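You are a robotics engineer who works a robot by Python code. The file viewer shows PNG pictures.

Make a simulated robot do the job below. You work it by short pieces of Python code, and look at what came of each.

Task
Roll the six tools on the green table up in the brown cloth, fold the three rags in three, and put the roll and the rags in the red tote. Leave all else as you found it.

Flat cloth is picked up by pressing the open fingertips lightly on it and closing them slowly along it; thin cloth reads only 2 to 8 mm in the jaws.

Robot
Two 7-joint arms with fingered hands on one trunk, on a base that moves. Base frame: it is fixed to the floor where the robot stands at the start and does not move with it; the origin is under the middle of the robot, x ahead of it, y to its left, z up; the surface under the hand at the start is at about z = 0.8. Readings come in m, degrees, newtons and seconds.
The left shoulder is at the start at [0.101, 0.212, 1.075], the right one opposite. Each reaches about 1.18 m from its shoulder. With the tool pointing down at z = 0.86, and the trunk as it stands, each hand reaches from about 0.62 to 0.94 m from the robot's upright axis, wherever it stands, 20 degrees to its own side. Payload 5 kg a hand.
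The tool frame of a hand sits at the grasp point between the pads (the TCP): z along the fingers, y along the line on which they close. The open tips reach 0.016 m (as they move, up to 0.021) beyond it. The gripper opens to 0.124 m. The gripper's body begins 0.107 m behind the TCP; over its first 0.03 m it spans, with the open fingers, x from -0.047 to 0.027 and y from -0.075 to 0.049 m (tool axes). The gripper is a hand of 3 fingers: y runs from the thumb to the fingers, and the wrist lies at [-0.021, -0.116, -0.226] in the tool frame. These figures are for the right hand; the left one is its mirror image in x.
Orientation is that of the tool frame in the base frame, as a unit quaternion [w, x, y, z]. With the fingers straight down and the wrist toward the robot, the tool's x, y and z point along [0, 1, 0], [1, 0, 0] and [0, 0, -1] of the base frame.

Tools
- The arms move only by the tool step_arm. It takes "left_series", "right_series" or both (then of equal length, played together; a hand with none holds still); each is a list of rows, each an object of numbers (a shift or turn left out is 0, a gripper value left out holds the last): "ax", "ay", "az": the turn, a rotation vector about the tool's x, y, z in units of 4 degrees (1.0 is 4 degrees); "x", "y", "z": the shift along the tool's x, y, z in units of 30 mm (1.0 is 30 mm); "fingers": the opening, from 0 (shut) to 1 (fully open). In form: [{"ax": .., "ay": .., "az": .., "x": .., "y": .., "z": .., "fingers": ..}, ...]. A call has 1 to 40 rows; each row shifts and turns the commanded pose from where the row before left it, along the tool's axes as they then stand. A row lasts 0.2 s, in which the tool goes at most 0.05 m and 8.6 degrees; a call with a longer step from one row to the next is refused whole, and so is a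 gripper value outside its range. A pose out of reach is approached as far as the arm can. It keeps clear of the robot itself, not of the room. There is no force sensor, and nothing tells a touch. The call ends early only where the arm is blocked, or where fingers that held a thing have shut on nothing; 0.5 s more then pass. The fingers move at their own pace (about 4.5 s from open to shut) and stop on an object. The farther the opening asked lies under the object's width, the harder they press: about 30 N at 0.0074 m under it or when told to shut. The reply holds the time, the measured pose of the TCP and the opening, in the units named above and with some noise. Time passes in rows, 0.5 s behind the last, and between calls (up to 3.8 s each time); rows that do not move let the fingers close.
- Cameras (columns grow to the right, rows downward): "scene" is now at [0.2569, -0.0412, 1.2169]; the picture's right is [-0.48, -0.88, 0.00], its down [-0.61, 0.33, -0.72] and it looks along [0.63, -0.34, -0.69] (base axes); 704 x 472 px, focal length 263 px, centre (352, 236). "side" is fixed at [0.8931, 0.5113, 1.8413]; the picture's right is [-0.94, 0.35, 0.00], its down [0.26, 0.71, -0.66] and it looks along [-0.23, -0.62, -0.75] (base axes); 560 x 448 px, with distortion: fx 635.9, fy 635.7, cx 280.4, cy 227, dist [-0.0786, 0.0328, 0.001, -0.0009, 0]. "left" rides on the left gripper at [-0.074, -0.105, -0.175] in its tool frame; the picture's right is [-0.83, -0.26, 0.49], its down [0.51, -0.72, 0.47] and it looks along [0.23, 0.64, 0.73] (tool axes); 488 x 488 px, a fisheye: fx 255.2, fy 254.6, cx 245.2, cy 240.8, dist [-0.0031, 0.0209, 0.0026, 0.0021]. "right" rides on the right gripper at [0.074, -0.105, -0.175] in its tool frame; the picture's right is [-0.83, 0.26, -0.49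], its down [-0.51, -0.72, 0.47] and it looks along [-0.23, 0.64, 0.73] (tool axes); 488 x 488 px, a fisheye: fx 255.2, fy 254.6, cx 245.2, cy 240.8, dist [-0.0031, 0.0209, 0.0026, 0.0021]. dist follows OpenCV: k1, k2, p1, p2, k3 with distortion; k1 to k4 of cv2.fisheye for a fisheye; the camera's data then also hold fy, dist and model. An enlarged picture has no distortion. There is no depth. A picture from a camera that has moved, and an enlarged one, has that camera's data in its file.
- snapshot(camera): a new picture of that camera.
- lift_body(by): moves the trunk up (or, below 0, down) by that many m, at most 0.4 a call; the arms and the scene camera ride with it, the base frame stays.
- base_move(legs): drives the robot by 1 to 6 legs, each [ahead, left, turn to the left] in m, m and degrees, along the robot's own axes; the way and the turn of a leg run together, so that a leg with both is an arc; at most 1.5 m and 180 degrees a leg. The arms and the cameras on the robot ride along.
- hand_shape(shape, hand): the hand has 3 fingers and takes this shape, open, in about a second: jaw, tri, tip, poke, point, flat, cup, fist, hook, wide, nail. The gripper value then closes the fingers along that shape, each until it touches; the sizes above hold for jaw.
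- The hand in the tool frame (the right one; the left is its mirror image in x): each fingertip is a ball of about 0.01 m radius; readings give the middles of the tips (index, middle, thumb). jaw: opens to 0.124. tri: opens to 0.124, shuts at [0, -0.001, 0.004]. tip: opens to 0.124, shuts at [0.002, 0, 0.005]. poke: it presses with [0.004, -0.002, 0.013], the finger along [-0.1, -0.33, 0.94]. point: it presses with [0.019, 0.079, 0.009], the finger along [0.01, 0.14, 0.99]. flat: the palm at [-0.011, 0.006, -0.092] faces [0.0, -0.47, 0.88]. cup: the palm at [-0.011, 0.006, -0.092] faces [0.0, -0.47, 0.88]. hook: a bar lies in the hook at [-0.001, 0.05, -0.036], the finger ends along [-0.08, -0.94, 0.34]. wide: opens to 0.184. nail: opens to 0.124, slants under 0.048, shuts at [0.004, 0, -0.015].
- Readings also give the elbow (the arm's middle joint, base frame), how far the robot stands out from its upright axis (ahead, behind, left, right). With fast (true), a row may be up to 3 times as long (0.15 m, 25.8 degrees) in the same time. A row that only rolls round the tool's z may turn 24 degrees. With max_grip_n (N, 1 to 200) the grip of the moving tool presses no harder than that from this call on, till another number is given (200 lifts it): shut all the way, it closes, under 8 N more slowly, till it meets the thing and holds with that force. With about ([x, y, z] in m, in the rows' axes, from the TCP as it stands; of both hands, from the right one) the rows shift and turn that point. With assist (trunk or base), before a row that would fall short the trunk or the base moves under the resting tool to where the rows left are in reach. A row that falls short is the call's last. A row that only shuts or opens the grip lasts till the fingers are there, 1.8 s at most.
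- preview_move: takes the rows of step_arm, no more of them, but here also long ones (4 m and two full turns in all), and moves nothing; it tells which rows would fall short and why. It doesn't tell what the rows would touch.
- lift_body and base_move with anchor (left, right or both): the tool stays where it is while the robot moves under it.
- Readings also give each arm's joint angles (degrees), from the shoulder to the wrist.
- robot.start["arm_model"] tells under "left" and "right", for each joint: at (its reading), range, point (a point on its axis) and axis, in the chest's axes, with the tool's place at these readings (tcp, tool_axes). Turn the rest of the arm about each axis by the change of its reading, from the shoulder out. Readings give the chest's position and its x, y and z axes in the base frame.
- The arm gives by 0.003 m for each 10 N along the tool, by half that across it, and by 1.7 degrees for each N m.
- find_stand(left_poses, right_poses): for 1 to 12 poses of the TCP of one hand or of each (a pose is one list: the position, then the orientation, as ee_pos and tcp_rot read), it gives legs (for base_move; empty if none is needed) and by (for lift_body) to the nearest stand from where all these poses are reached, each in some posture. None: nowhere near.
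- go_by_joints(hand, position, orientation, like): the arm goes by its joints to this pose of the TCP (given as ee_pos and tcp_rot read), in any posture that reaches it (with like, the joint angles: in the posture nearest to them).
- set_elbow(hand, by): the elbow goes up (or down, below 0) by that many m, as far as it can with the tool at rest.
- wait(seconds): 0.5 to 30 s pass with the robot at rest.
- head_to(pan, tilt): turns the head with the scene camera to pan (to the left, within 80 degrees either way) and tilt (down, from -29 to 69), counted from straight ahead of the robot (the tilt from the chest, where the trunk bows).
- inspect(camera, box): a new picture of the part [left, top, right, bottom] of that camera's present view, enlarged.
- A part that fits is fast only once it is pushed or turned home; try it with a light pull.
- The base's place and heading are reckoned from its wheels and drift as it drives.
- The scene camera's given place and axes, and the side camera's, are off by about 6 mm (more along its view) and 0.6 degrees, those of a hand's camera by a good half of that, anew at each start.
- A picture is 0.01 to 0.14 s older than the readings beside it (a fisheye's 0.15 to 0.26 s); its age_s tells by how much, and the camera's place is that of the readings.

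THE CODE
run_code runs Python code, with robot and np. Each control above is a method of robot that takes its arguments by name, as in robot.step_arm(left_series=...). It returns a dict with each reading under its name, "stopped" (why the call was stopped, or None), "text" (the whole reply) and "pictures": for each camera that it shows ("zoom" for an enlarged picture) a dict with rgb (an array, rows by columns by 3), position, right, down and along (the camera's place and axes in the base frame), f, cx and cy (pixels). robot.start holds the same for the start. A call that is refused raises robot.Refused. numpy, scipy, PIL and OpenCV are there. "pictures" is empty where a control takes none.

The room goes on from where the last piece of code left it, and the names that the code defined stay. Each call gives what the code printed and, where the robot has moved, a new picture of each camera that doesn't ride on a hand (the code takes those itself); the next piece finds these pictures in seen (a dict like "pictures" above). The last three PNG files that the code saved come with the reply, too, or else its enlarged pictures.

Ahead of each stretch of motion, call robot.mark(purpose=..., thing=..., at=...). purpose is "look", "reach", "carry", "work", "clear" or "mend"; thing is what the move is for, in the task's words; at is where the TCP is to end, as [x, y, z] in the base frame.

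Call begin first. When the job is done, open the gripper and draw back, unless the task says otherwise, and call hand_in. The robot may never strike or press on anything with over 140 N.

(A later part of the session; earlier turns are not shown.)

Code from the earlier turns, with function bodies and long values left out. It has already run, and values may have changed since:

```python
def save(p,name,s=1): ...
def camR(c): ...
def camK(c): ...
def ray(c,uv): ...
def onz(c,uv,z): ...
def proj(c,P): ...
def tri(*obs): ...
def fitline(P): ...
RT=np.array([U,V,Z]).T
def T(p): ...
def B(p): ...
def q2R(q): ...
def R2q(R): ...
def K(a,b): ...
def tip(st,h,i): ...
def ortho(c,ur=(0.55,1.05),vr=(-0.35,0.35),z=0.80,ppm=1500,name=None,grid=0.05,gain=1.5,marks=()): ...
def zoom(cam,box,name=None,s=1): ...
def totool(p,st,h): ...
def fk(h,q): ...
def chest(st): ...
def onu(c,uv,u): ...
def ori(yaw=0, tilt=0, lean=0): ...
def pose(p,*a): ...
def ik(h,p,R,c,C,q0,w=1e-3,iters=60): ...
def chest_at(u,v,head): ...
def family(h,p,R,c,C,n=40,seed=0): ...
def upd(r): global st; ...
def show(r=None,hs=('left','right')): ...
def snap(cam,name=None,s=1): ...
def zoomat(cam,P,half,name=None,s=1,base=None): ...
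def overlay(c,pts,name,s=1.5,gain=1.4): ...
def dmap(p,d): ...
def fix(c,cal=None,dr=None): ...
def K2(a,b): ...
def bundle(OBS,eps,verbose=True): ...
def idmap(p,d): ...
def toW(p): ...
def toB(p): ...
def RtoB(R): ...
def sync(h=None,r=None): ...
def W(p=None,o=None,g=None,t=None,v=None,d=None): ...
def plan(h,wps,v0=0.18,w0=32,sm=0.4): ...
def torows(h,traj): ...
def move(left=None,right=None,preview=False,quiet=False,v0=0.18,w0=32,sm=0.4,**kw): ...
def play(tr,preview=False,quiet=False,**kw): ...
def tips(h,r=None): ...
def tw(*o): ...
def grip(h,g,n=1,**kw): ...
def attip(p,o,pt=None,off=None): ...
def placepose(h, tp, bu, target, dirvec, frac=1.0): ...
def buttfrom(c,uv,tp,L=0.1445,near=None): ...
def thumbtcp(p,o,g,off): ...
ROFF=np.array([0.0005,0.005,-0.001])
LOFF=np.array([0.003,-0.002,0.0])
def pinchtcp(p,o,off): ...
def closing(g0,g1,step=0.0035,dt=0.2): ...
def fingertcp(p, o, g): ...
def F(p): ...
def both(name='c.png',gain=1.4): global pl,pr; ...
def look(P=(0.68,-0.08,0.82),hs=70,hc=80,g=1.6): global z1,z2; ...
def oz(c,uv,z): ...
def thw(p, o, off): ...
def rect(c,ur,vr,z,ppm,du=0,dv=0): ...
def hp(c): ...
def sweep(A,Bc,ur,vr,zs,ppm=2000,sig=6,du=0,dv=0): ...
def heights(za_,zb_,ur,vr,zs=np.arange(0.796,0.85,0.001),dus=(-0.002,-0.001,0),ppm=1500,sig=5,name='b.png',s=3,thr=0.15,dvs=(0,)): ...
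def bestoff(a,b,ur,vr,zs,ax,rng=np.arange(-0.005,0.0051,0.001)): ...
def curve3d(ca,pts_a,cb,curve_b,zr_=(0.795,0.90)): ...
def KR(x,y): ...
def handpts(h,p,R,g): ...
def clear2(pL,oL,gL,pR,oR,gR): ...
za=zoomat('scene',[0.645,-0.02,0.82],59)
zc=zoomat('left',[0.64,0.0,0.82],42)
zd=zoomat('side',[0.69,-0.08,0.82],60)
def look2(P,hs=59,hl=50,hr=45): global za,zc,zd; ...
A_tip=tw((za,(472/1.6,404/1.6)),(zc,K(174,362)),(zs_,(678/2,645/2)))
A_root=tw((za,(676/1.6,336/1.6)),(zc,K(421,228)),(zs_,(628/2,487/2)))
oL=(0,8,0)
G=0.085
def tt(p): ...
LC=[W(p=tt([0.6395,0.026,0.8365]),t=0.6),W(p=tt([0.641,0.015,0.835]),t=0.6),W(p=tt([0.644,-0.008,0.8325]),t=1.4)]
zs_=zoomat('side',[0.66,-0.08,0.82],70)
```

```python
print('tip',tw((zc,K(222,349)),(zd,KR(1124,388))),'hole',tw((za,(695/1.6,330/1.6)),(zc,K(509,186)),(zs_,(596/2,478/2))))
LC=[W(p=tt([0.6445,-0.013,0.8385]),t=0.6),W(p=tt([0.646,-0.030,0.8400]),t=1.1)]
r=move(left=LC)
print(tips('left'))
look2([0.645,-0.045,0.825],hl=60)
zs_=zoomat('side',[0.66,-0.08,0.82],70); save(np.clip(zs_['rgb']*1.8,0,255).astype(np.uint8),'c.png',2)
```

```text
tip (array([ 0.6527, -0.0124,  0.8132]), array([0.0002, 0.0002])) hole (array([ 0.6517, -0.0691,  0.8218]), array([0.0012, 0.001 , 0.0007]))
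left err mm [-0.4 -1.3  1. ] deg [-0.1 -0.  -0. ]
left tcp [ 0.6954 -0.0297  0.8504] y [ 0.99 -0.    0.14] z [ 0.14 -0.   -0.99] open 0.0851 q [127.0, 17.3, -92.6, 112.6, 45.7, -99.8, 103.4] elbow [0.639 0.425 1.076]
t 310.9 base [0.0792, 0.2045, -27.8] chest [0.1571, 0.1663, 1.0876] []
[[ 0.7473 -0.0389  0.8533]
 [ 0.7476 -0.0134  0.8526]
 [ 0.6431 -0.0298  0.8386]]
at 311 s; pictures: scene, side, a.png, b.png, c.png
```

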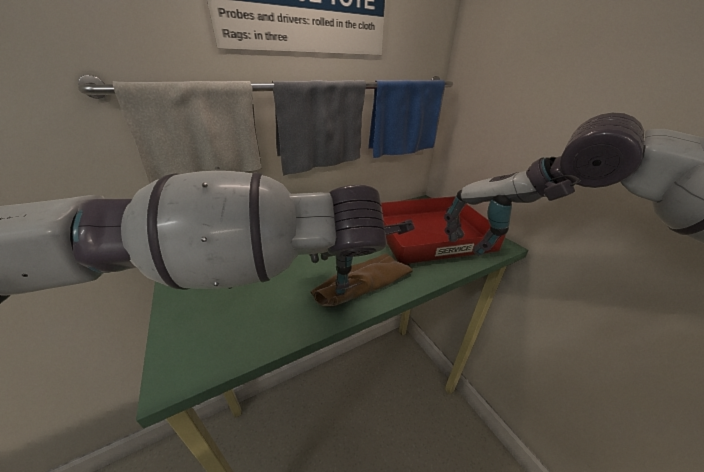

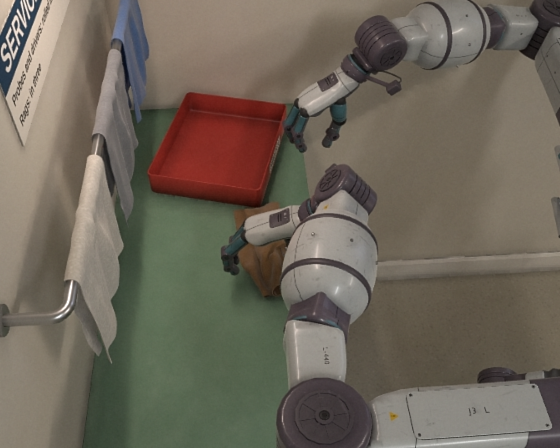

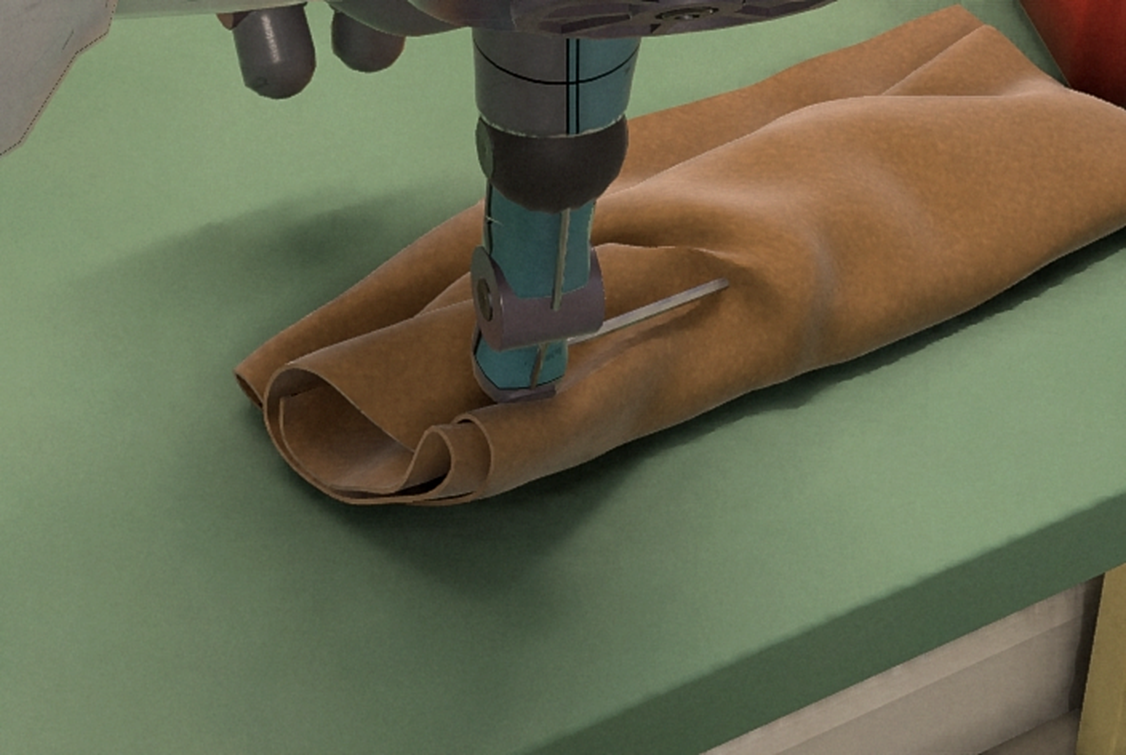

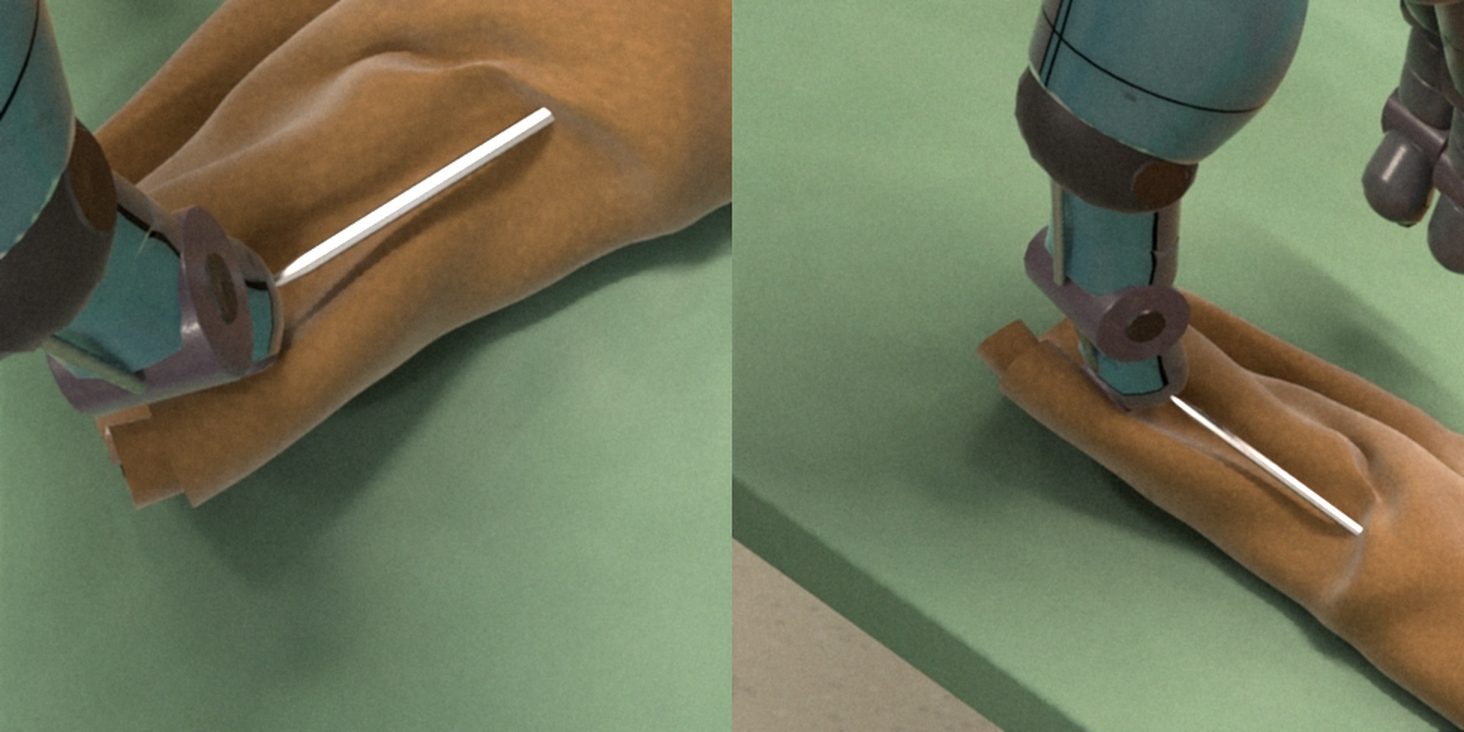

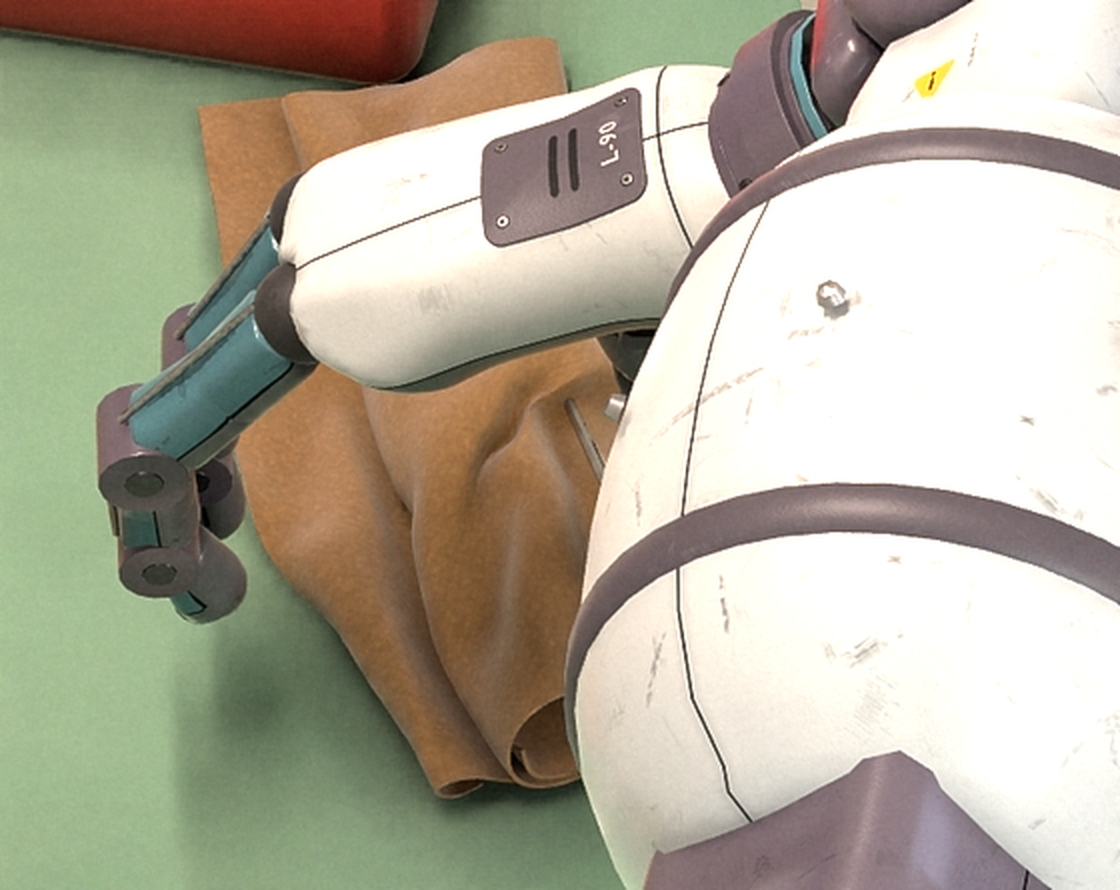

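```python
Hh=tw((za,(727/1.6,283/1.6)),(zc,K(549,115)),(zs_,(569/2,400/2))); print('hole',Hh)
print('hood',tw((za,(742/1.6,266/1.6)),(zc,K(545,85))), tw((za,(610/1.6,243/1.6)),(zc,K(390,55))))
print('mid shaft',curve3d(zs_,np.array([(600,475)])/2,za,np.array([(570,340),(727,283)])/1.6))
pLt=np.array([0.646,-0.030,0.8385])
best=[]
for oL_ in [(0,8,0),(0,8,-15),(-5,8,-25)]:
  for yw in (-10,0,10):
    for ln in (25,35,45):
        oR_=(yw,12,ln); cs=[clear2(thumbtcp(pLt,oL_,0.085,LOFF),oL_,0.085,thw([0.655,v,0.835],oR_,ROFF),oR_,0.124) for v in (-0.105,-0.08,-0.062)]
        print(oL_,oR_,[(float(c[0]),int(c[1]),int(c[2])) for c in cs])
```

```text
hole (array([ 0.6572, -0.0915,  0.8258]), array([0.0009, 0.001 , 0.0002]))
hood (array([ 0.6579, -0.0945,  0.831 ]), array([0.0025, 0.0025])) (array([ 0.6788, -0.0719,  0.8291]), array([0.0005, 0.0005]))
mid shaft [[ 0.651  -0.0616  0.8312  0.3483]]
(0, 8, 0) (-10, 12, 25) [(-0.029, 8, 8), (-0.026, 9, 8), (-0.031, 9, 8)]
(0, 8, 0) (-10, 12, 35) [(-0.008, 8, 8), (-0.031, 8, 8), (-0.033, 8, 8)]
(0, 8, 0) (-10, 12, 45) [(0.024, 8, 8), (-0.0, 8, 8), (-0.018, 8, 8)]
(0, 8, 0) (0, 12, 25) [(-0.022, 8, 8), (-0.026, 8, 8), (-0.025, 9, 8)]
(0, 8, 0) (0, 12, 35) [(0.008, 8, 8), (-0.015, 8, 8), (-0.029, 8, 8)]
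(0, 8, 0) (0, 12, 45) [(0.039, 8, 8), (0.015, 8, 8), (-0.002, 8, 8)]
(0, 8, 0) (10, 12, 25) [(-0.01, 8, 8), (-0.026, 8, 8), (-0.023, 8, 8)]
(0, 8, 0) (10, 12, 35) [(0.021, 8, 8), (-0.001, 8, 8), (-0.015, 8, 8)]
(0, 8, 0) (10, 12, 45) [(0.025, 0, 0), (0.01, 0, 0), (0.008, 0, 0)]
(0, 8, -15) (-10, 12, 25) [(0.008, 8, 8), (-0.017, 8, 8), (-0.033, 8, 8)]
(0, 8, -15) (-10, 12, 35) [(0.042, 8, 8), (0.017, 8, 8), (-0.001, 8, 8)]
(0, 8, -15) (-10, 12, 45) [(0.054, 4, 4), (0.03, 4, 4), (0.012, 4, 4)]
(0, 8, -15) (0, 12, 25) [(0.022, 8, 8), (-0.002, 8, 8), (-0.019, 8, 8)]
(0, 8, -15) (0, 12, 35) [(0.052, 0, 0), (0.03, 4, 4), (0.012, 4, 4)]
(0, 8, -15) (0, 12, 45) [(0.052, 0, 0), (0.03, 4, 4), (0.012, 4, 4)]
(0, 8, -15) (10, 12, 25) [(0.03, 0, 0), (0.011, 8, 8), (-0.005, 8, 8)]
(0, 8, -15) (10, 12, 35) [(0.03, 0, 0), (0.015, 0, 0), (0.009, 0, 0)]
(0, 8, -15) (10, 12, 45) [(0.031, 0, 0), (0.014, 0, 0), (0.009, 0, 0)]
(-5, 8, -25) (-10, 12, 25) [(0.048, 8, 8), (0.023, 8, 8), (0.005, 8, 8)]
(-5, 8, -25) (-10, 12, 35) [(0.054, 4, 4), (0.03, 4, 4), (0.012, 4, 4)]
(-5, 8, -25) (-10, 12, 45) [(0.054, 4, 4), (0.03, 4, 4), (0.012, 4, 4)]
(-5, 8, -25) (0, 12, 25) [(0.046, 0, 0), (0.028, 0, 0), (0.012, 4, 4)]
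(-5, 8, -25) (0, 12, 35) [(0.046, 0, 0), (0.028, 0, 0), (0.012, 4, 4)]
(-5, 8, -25) (0, 12, 45) [(0.047, 0, 0), (0.028, 0, 0), (0.012, 4, 4)]
(-5, 8, -25) (10, 12, 25) [(0.026, 0, 0), (0.013, 0, 0), (0.008, 1, 0)]
(-5, 8, -25) (10, 12, 35) [(0.026, 0, 0), (0.013, 0, 0), (0.009, 0, 0)]
(-5, 8, -25) (10, 12, 45) [(0.026, 0, 0), (0.012, 0, 0), (0.009, 0, 0)]
at 311 s; pictures: none, as the robot has not moved
```

```python
oL=(-5,8,-20); oR=(-4,12,28)
def tL(p): return thumbtcp(p,oL,0.085,LOFF)
def tR(p): return thw(p,oR,ROFF)
pin=[0.688,-0.108,0.839]
robot.mark(purpose="mend",thing="white tool in the roll",at=F(tR(pin)))
LC=[W(p=tL([0.646,-0.031,0.846]),o=oL,t=1.6)]
RC=[W(p=[0.63,-0.27,0.94],g=0.124,t=0.8),W(p=tR([0.688,-0.16,0.895]),o=oR,t=1.6),W(p=tR([0.688,-0.112,0.862]),t=0.8),W(p=tR(pin),t=0.8)]
print(clear2(tL([0.646,-0.031,0.846]),oL,0.085,tR(pin),oR,0.124),clear2(tL([0.646,-0.031,0.846]),oL,0.085,tR([0.688,-0.055,0.835]),oR,0.124))
r=move(left=LC,right=RC,preview=True)
if 'every row is in reach' in r['text']:
    r=move(left=LC,right=RC)
    print(tips('left'),tips('right'))
    look2([0.655,-0.06,0.83],hl=65,hr=75)
    zs_=zoomat('side',[0.66,-0.08,0.82],70); save(np.clip(zs_['rgb']*1.8,0,255).astype(np.uint8),'c.png',2)
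```

```text
(np.float64(0.059), np.int64(8), np.int64(8)) (np.float64(0.012), np.int64(8), np.int64(8))
22 rows; every row is in reach
left fingertips at the last pose, as now bent (base frame): [[0.701, -0.259, 0.863], [0.71, -0.239, 0.855], [0.607, -0.213, 0.847]]
right fingertips at the last pose, as now bent (base frame): [[0.719, -0.331, 0.862], [0.713, -0.352, 0.85], [0.665, -0.319, 0.847]]
left err mm [-0.2 -1.3  1.5] deg [-0.1  0.1 -0.3]
right err mm [-1.3 -0.4 -0.2] deg [ 0.4 -0.1  0.2]
left tcp [ 0.6954 -0.034   0.8582] y [ 0.99 -0.08  0.14] z [ 0.1  -0.35 -0.93] open 0.0851 q [121.0, 27.8, -88.1, 120.0, 37.6, -81.5, 106.7] elbow [0.627 0.512 1.034]
right tcp [ 0.7561 -0.1197  0.8565] y [ 0.98 -0.07  0.2 ] z [ 0.21  0.45 -0.87] open 0.1211 q [105.3, 64.8, -71.1, 113.0, 65.5, -39.4, 53.6] elbow [ 0.216 -0.459  1.001]
t 315.7 base [0.0792, 0.2045, -27.8] chest [0.1572, 0.1664, 1.0878] []
[[ 0.7458 -0.0484  0.8645]
 [ 0.7493 -0.0249  0.8552]
 [ 0.6431 -0.0313  0.8469]] [[ 0.8252 -0.1141  0.8709]
 [ 0.8284 -0.136   0.8592]
 [ 0.686  -0.114   0.8409]]
at 316 s; pictures: scene, side, a.png, b.png, c.png
```

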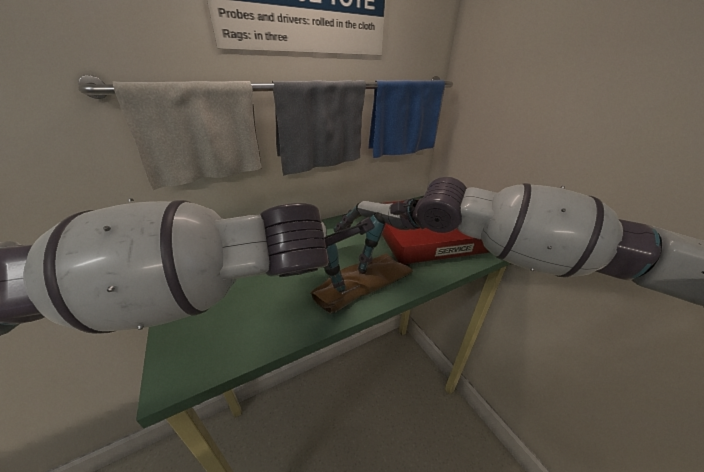

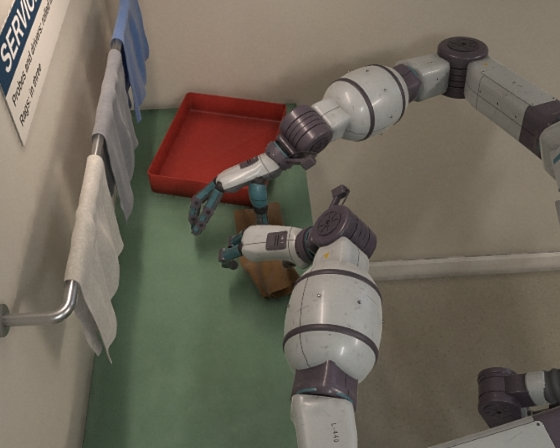

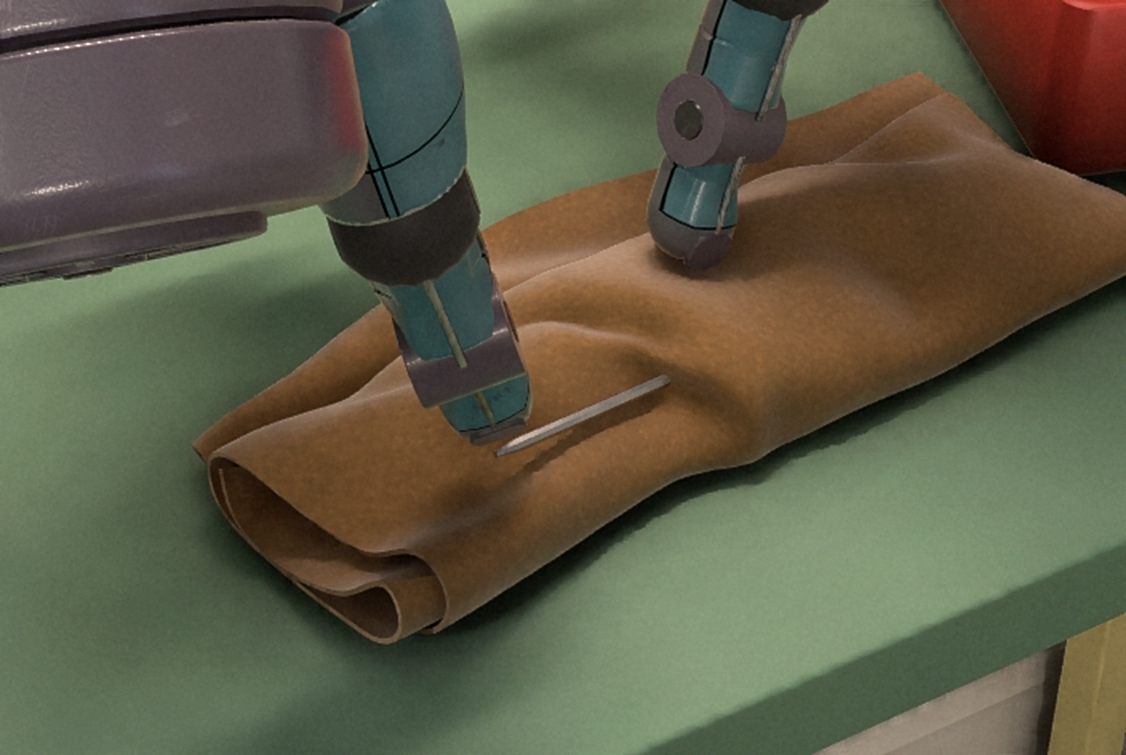

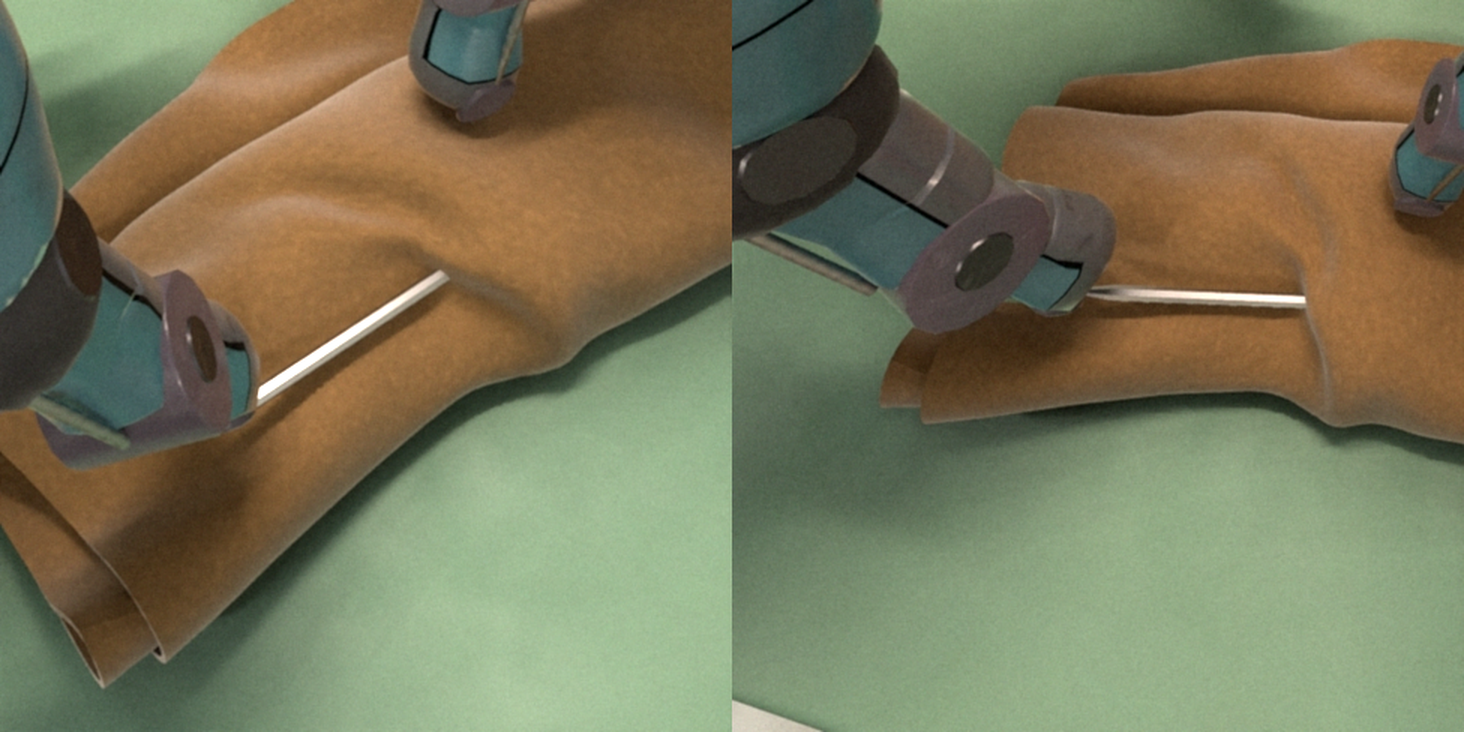

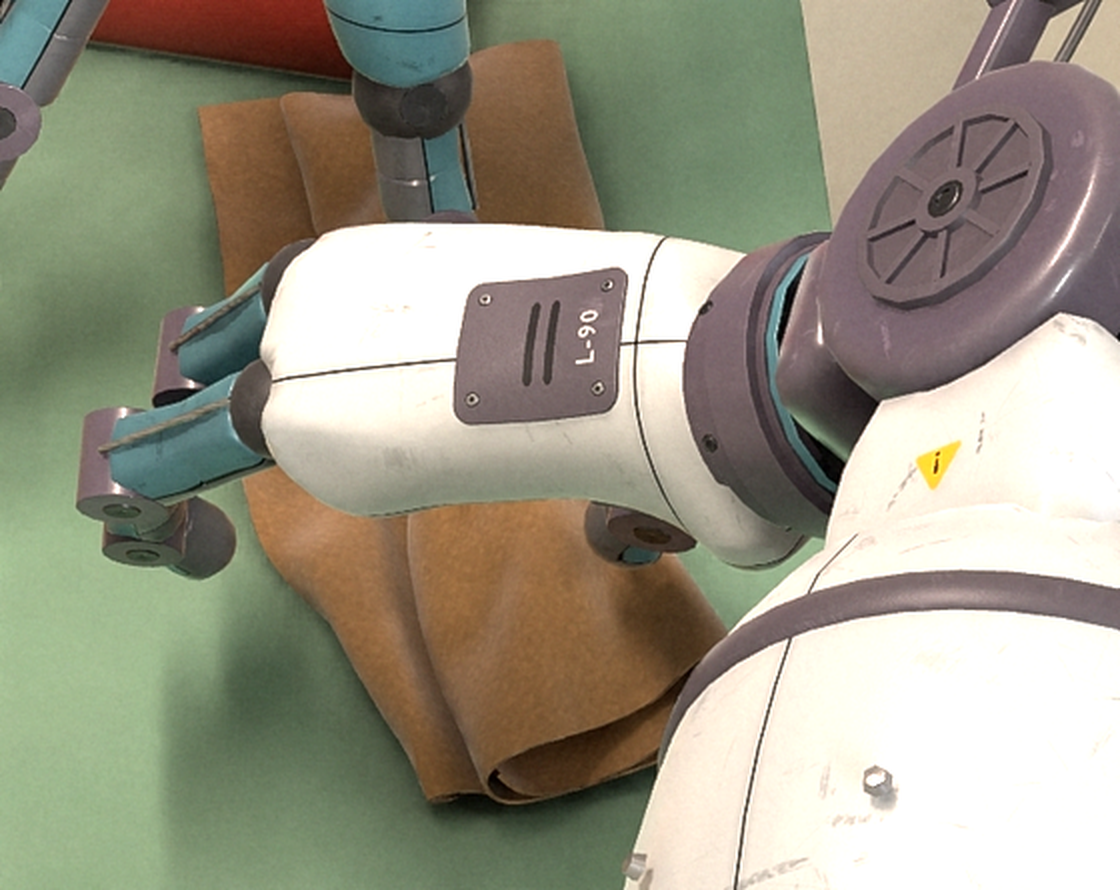

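```python
print('border',tw((za,(362/1.6,553/1.6)),(zs_,(640/2,718/2))), oz(za,(300/1.6,505/1.6),0.82), oz(za,(443/1.6,622/1.6),0.805))
print('tip',tw((za,(497/1.6,454/1.6)),(zd,KR(1082,291))),'hole',tw((za,(668/1.6,380/1.6)),(zc,K(446,275)),(zd,KR(1306,302))))
oL=(-5,8,-28); oR=(-2,12,33)
pinL=[0.655,0.003,0.8140]
for v in (-0.02,-0.03): print(clear2(tL(pinL),oL,0.085,tR([0.642,v,0.828]),oR,0.124),clear2(tL(pinL),oL,0.085,tR([0.642,v,0.855]),oR,0.124))
```

```text
border (array([ 0.6453, -0.0012,  0.8106]), array([0.0014, 0.0014])) [0.6576 0.0073 0.82  ] [ 0.6246 -0.0123  0.805 ]
tip (array([ 0.6439, -0.0363,  0.8271]), array([0.0013, 0.0013])) hole (array([ 0.6559, -0.0871,  0.8175]), array([0.0011, 0.0016, 0.0025]))
(np.float64(-0.002), np.int64(0), np.int64(0)) (np.float64(0.002), np.int64(1), np.int64(0))
(np.float64(0.006), np.int64(0), np.int64(0)) (np.float64(0.012), np.int64(1), np.int64(0))
at 316 s; pictures: none, as the robot has not moved
```

```python
pinL=[0.668,0.001,0.8140]
res=[]
for yl in (-5,3,10):
  for ll in (-28,-35):
    for yr in (-14,-8,-2):
      for lr in (33,40):
        a_=(yl,14,ll); b_=(yr,14,lr)
        c1=clear2(thumbtcp(pinL,a_,0.085,LOFF),a_,0.085,thw([0.641,-0.023,0.828],b_,ROFF),b_,0.124); c2=clear2(thumbtcp(pinL,a_,0.085,LOFF),a_,0.085,thw([0.641,-0.026,0.85],b_,ROFF),b_,0.124)
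        res.append((min(c1[0],c2[0]),a_,b_,c1,c2))
for x in sorted(res,key=lambda x:-x[0])[:14]: print(x[:3],[int(k) for k in x[3][1:]],[int(k) for k in x[4][1:]])
a_=(3,14,-28); q=thumbtcp(pinL,a_,0.085,LOFF); hpnts=handpts('left',q,RT.T@ori(*a_),0.085); print((hpnts[:,2]-hpnts[:,3]).reshape(-1,5).min(1))
```

```text
(np.float64(0.014), (-5, 14, -28), (-14, 14, 33)) [4, 4] [4, 4]
(np.float64(0.014), (-5, 14, -28), (-14, 14, 40)) [4, 4] [4, 4]
(np.float64(0.014), (-5, 14, -35), (-14, 14, 33)) [4, 4] [4, 4]
(np.float64(0.014), (-5, 14, -35), (-14, 14, 40)) [4, 4] [4, 4]
(np.float64(0.014), (3, 14, -28), (-14, 14, 33)) [4, 4] [4, 4]
(np.float64(0.014), (3, 14, -28), (-14, 14, 40)) [4, 4] [4, 4]
(np.float64(0.014), (3, 14, -28), (-8, 14, 33)) [4, 4] [4, 4]
(np.float64(0.014), (3, 14, -28), (-8, 14, 40)) [4, 4] [4, 4]
(np.float64(0.014), (3, 14, -35), (-14, 14, 33)) [4, 4] [4, 4]
(np.float64(0.014), (3, 14, -35), (-14, 14, 40)) [4, 4] [4, 4]
(np.float64(0.014), (3, 14, -35), (-8, 14, 33)) [4, 4] [4, 4]
(np.float64(0.014), (3, 14, -35), (-8, 14, 40)) [4, 4] [4, 4]
(np.float64(0.014), (10, 14, -28), (-14, 14, 40)) [4, 4] [4, 4]
(np.float64(0.014), (10, 14, -28), (-8, 14, 40)) [4, 4] [4, 4]
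[0.8294 0.8822 0.818  0.8676 0.8005 0.8423 0.8993 0.9079 0.9662 0.9695]
at 316 s; pictures: none, as the robot has not moved
```

```python
oL=(-3,14,-28); oR=(-13,14,35)
LC=[W(p=tL([0.664,-0.003,0.843]),o=oL,t=0.8),W(p=tL([0.668,0.001,0.824]),t=0.6),W(p=tL(pinL),t=0.6)]
RC=[W(p=thw([0.685,-0.105,0.86],(-4,12,28),ROFF),t=0.6),W(p=tR([0.655,-0.06,0.858]),o=oR,t=1.0),W(p=tR([0.641,-0.026,0.850]),t=0.9)]
r=move(left=LC,right=RC,preview=True)
if 'every row is in reach' in r['text']:
    r=move(left=LC,right=RC)
    print(tips('left'),tips('right'))
    look2([0.65,-0.045,0.825],hl=60,hr=60)
    zs_=zoomat('side',[0.66,-0.05,0.82],70); save(np.clip(zs_['rgb']*1.8,0,255).astype(np.uint8),'c.png',2)
```

```text
15 rows; every row is in reach
left fingertips at the last pose, as now bent (base frame): [[0.73, -0.231, 0.843], [0.74, -0.212, 0.832], [0.638, -0.189, 0.815]]
right fingertips at the last pose, as now bent (base frame): [[0.727, -0.274, 0.888], [0.722, -0.294, 0.874], [0.604, -0.213, 0.851]]
left err mm [-0.8 -1.2  1.2] deg [ 0.1  0.1 -0.2]
right err mm [-0.8 -1.1 -0.2] deg [ 0.  -0.2  0.1]
left tcp [0.7156 0.0004 0.8311] y [ 0.97 -0.05  0.24] z [ 0.19 -0.48 -0.86] open 0.0847 q [115.4, 35.4, -89.8, 123.8, 23.2, -73.2, 111.7] elbow [0.603 0.574 0.995]
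right tcp [ 0.7074 -0.0493  0.8698] y [ 0.95 -0.22  0.24] z [ 0.32  0.51 -0.8 ] open 0.1211 q [98.5, 65.3, -66.6, 127.1, 41.7, -44.3, 83.9] elbow [ 0.203 -0.459  0.979]
t 318.9 base [0.0792, 0.2045, -27.8] chest [0.1572, 0.1664, 1.0874] []
[[ 0.7651 -0.0124  0.8441]
 [ 0.7695  0.0096  0.832 ]
 [ 0.6645  0.0009  0.8148]] [[ 0.7754 -0.0546  0.8882]
 [ 0.7766 -0.0754  0.8743]
 [ 0.6396 -0.0328  0.8514]]
at 319 s; pictures: scene, side, a.png, b.png, c.png
```

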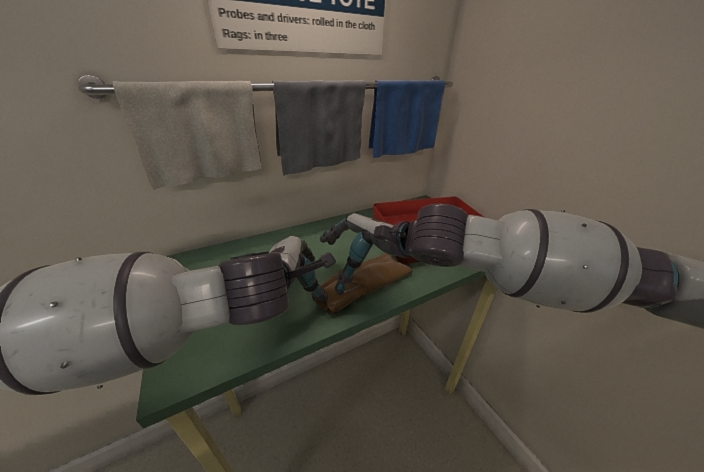

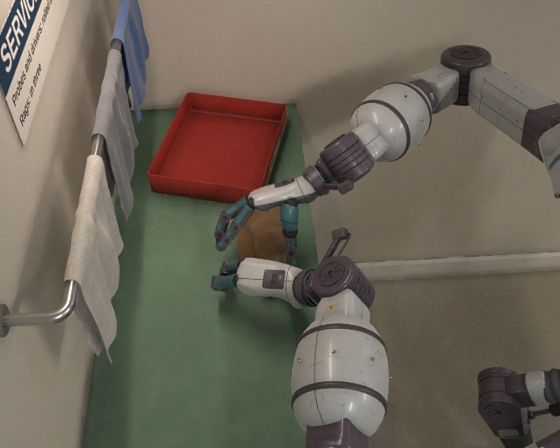

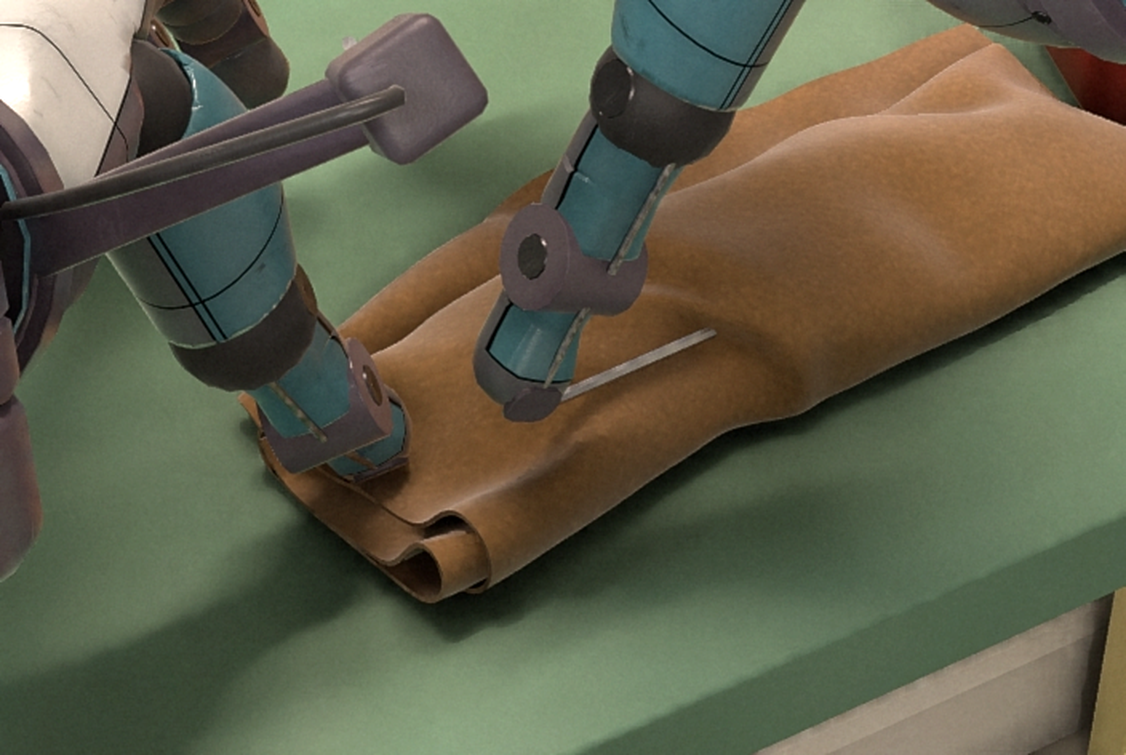

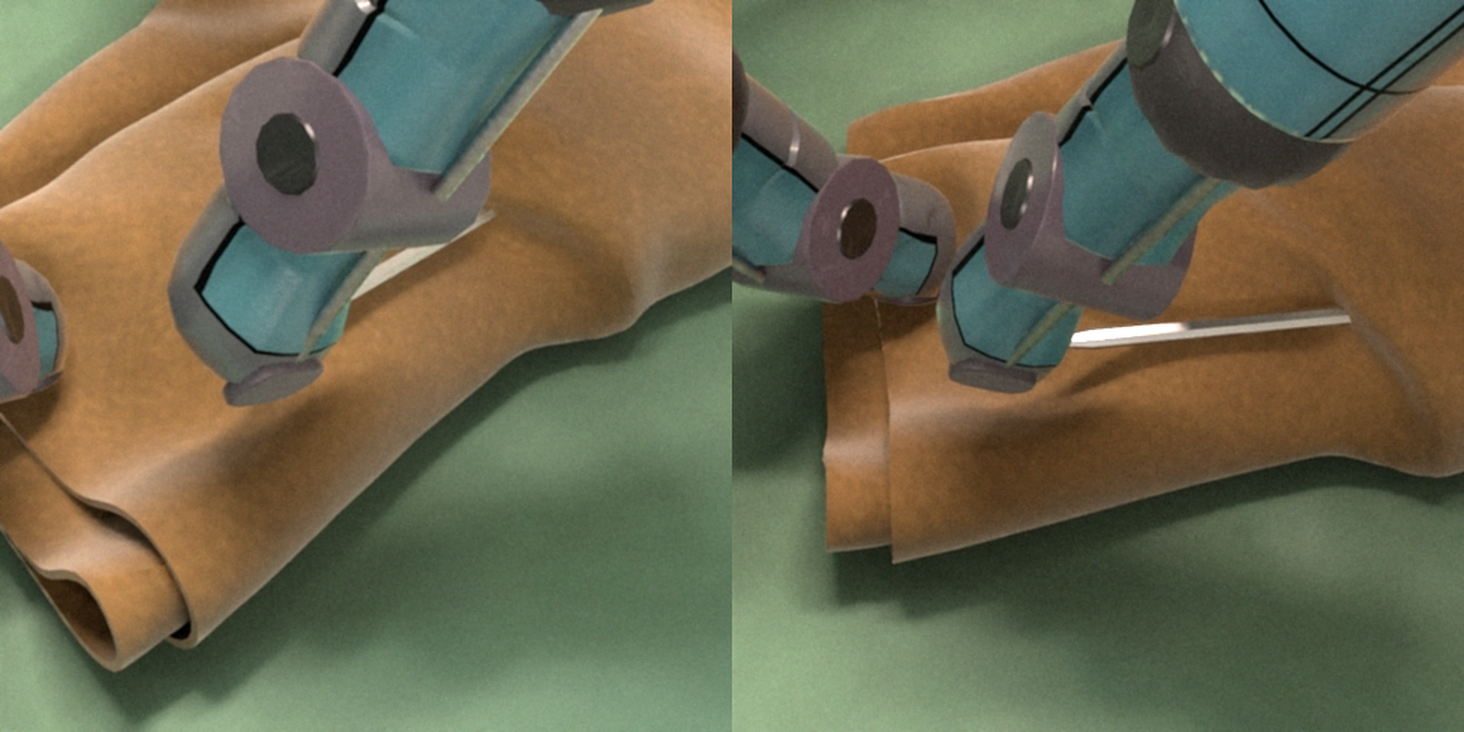

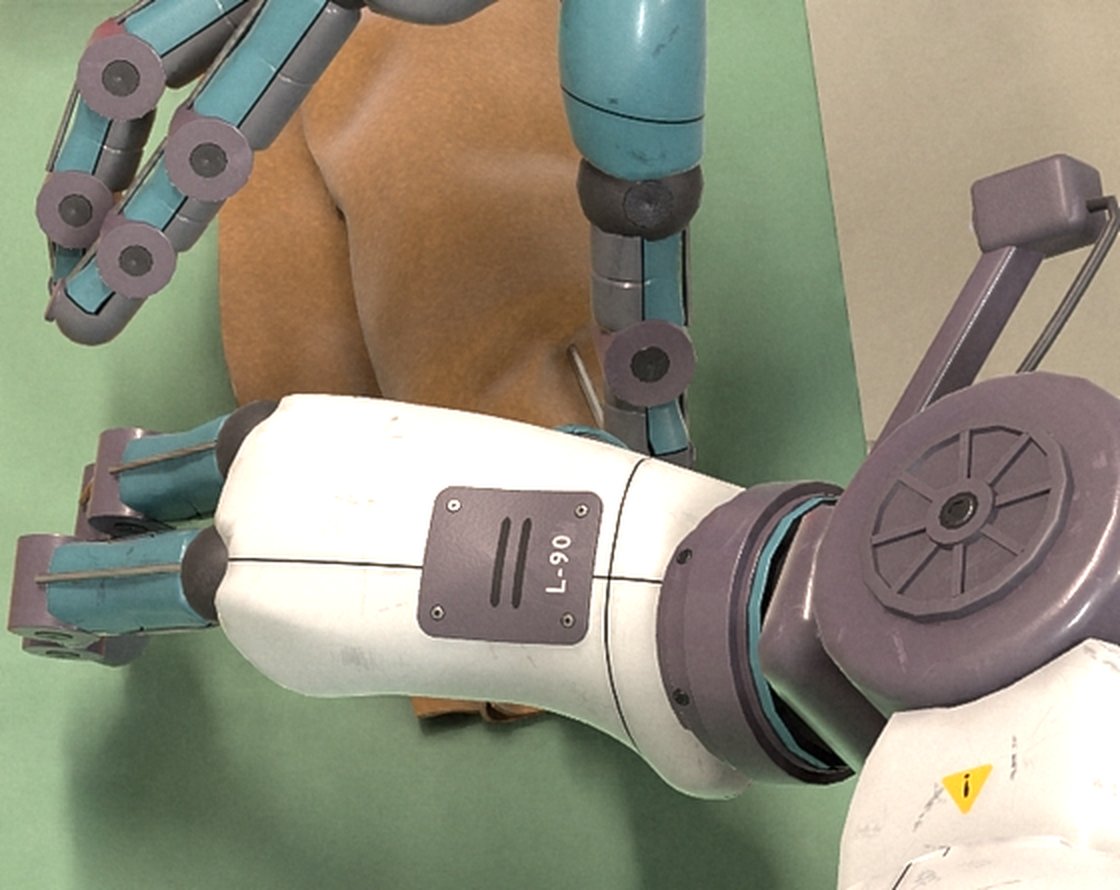

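```python
print('tip',tw((za,(543/1.6,405/1.6)),(zd,KR(1040,344))),'hole',tw((za,(715/1.6,333/1.6)),(zd,KR(1350,316)),(zs_,(572/2,347/2))))
print(curve3d(zs_,np.array([(585,380),(600,418)])/2,za,np.array([(715,333),(543,405)])/1.6))
print(curve3d(zs_,np.array([(585,380),(600,418)])/2,zd,np.array([KR(1350,316),KR(1040,344)])))
print('R nail',tw((za,(532/1.6,402/1.6)),(zc,K(272,382)),(zd,KR(992,375))), tw((za,(532/1.6,402/1.6)),(zd,KR(992,375))))
for c,s,ox in ((za,1.6,0),(zc,1.5,0),(zd,1.5,732),(zs_,2,0)):
    print(c['name'],proj(fix(c),B(tips('right')[2]+ROFF))*s+[ox,0],proj(fix(c),B(tips('right')[2]))*s+[ox,0])
```

```text
tip (array([ 0.6423, -0.0343,  0.8302]), array([0.0005, 0.0005])) hole (array([ 0.6552, -0.0872,  0.8179]), array([0.0015, 0.0017, 0.0012]))
[[ 0.6521 -0.0713  0.822   0.1234]
 [ 0.6492 -0.0567  0.8245  0.135 ]]
[[ 0.652  -0.0733  0.8196  0.2421]
 [ 0.6491 -0.0589  0.8217  0.372 ]]
R nail (array([ 0.6335, -0.0279,  0.8411]), array([0.0012, 0.0004, 0.0016])) (array([ 0.6329, -0.028 ,  0.8416]), array([0.0014, 0.0014]))
scene [521.4897 355.5483] [543.118  346.2477]
left [252.5513 303.5966] [288.134  290.5038]
right [988.3702 290.2009] [1019.5664  291.5465]
side [645.0257 442.8484] [645.6279 424.51  ]
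at 319 s; pictures: none, as the robot has not moved
```

```python
pinL=[0.668,-0.002,0.8110]
robot.mark(purpose="mend",thing="white tool in the roll",at=F(tR([0.655,-0.08,0.823])))
LC=[W(p=tL(pinL),t=0.6)]
RC=[W(p=tR([0.641,-0.020,0.843]),t=0.4),W(p=tR([0.642,-0.020,0.8275]),t=0.7),W(p=tR([0.648,-0.048,0.8250]),t=1.8)]
print(clear2(tL(pinL),oL,0.085,tR([0.642,-0.020,0.8275]),oR,0.124))
r=move(left=LC,right=RC)
print(tips('left'),tips('right'))
look2([0.65,-0.055,0.825],hl=60,hr=60)
zs_=zoomat('side',[0.66,-0.08,0.82],70); save(np.clip(zs_['rgb']*1.8,0,255).astype(np.uint8),'c.png',2)
```

```text
(np.float64(0.01), np.int64(4), np.int64(4))
left err mm [-0.9 -1.   2.8] deg [ 0.1 -0.1 -0.3]
right err mm [-1.5 -0.7  0.7] deg [-0.1 -0.2  0.3]
left tcp [ 0.7155 -0.0024  0.8297] y [ 0.97 -0.05  0.24] z [ 0.19 -0.48 -0.86] open 0.084 q [115.2, 35.0, -89.6, 123.5, 23.1, -73.4, 111.9] elbow [0.604 0.571 0.993]
right tcp [ 0.7136 -0.0708  0.8457] y [ 0.94 -0.22  0.24] z [ 0.32  0.51 -0.8 ] open 0.1179 q [97.2, 66.6, -68.0, 124.6, 41.1, -40.2, 82.7] elbow [ 0.191 -0.463  0.978]
t 322.5 base [0.0792, 0.2045, -27.8] chest [0.1568, 0.1665, 1.0873] []
[[ 0.765  -0.0151  0.8426]
 [ 0.7694  0.0069  0.8304]
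 [ 0.6643 -0.0028  0.8142]] [[ 0.7816 -0.0764  0.864 ]
 [ 0.7827 -0.0972  0.85  ]
 [ 0.6447 -0.0531  0.8271]]
at 325 s; pictures: scene, side, a.png, b.png, c.png
```

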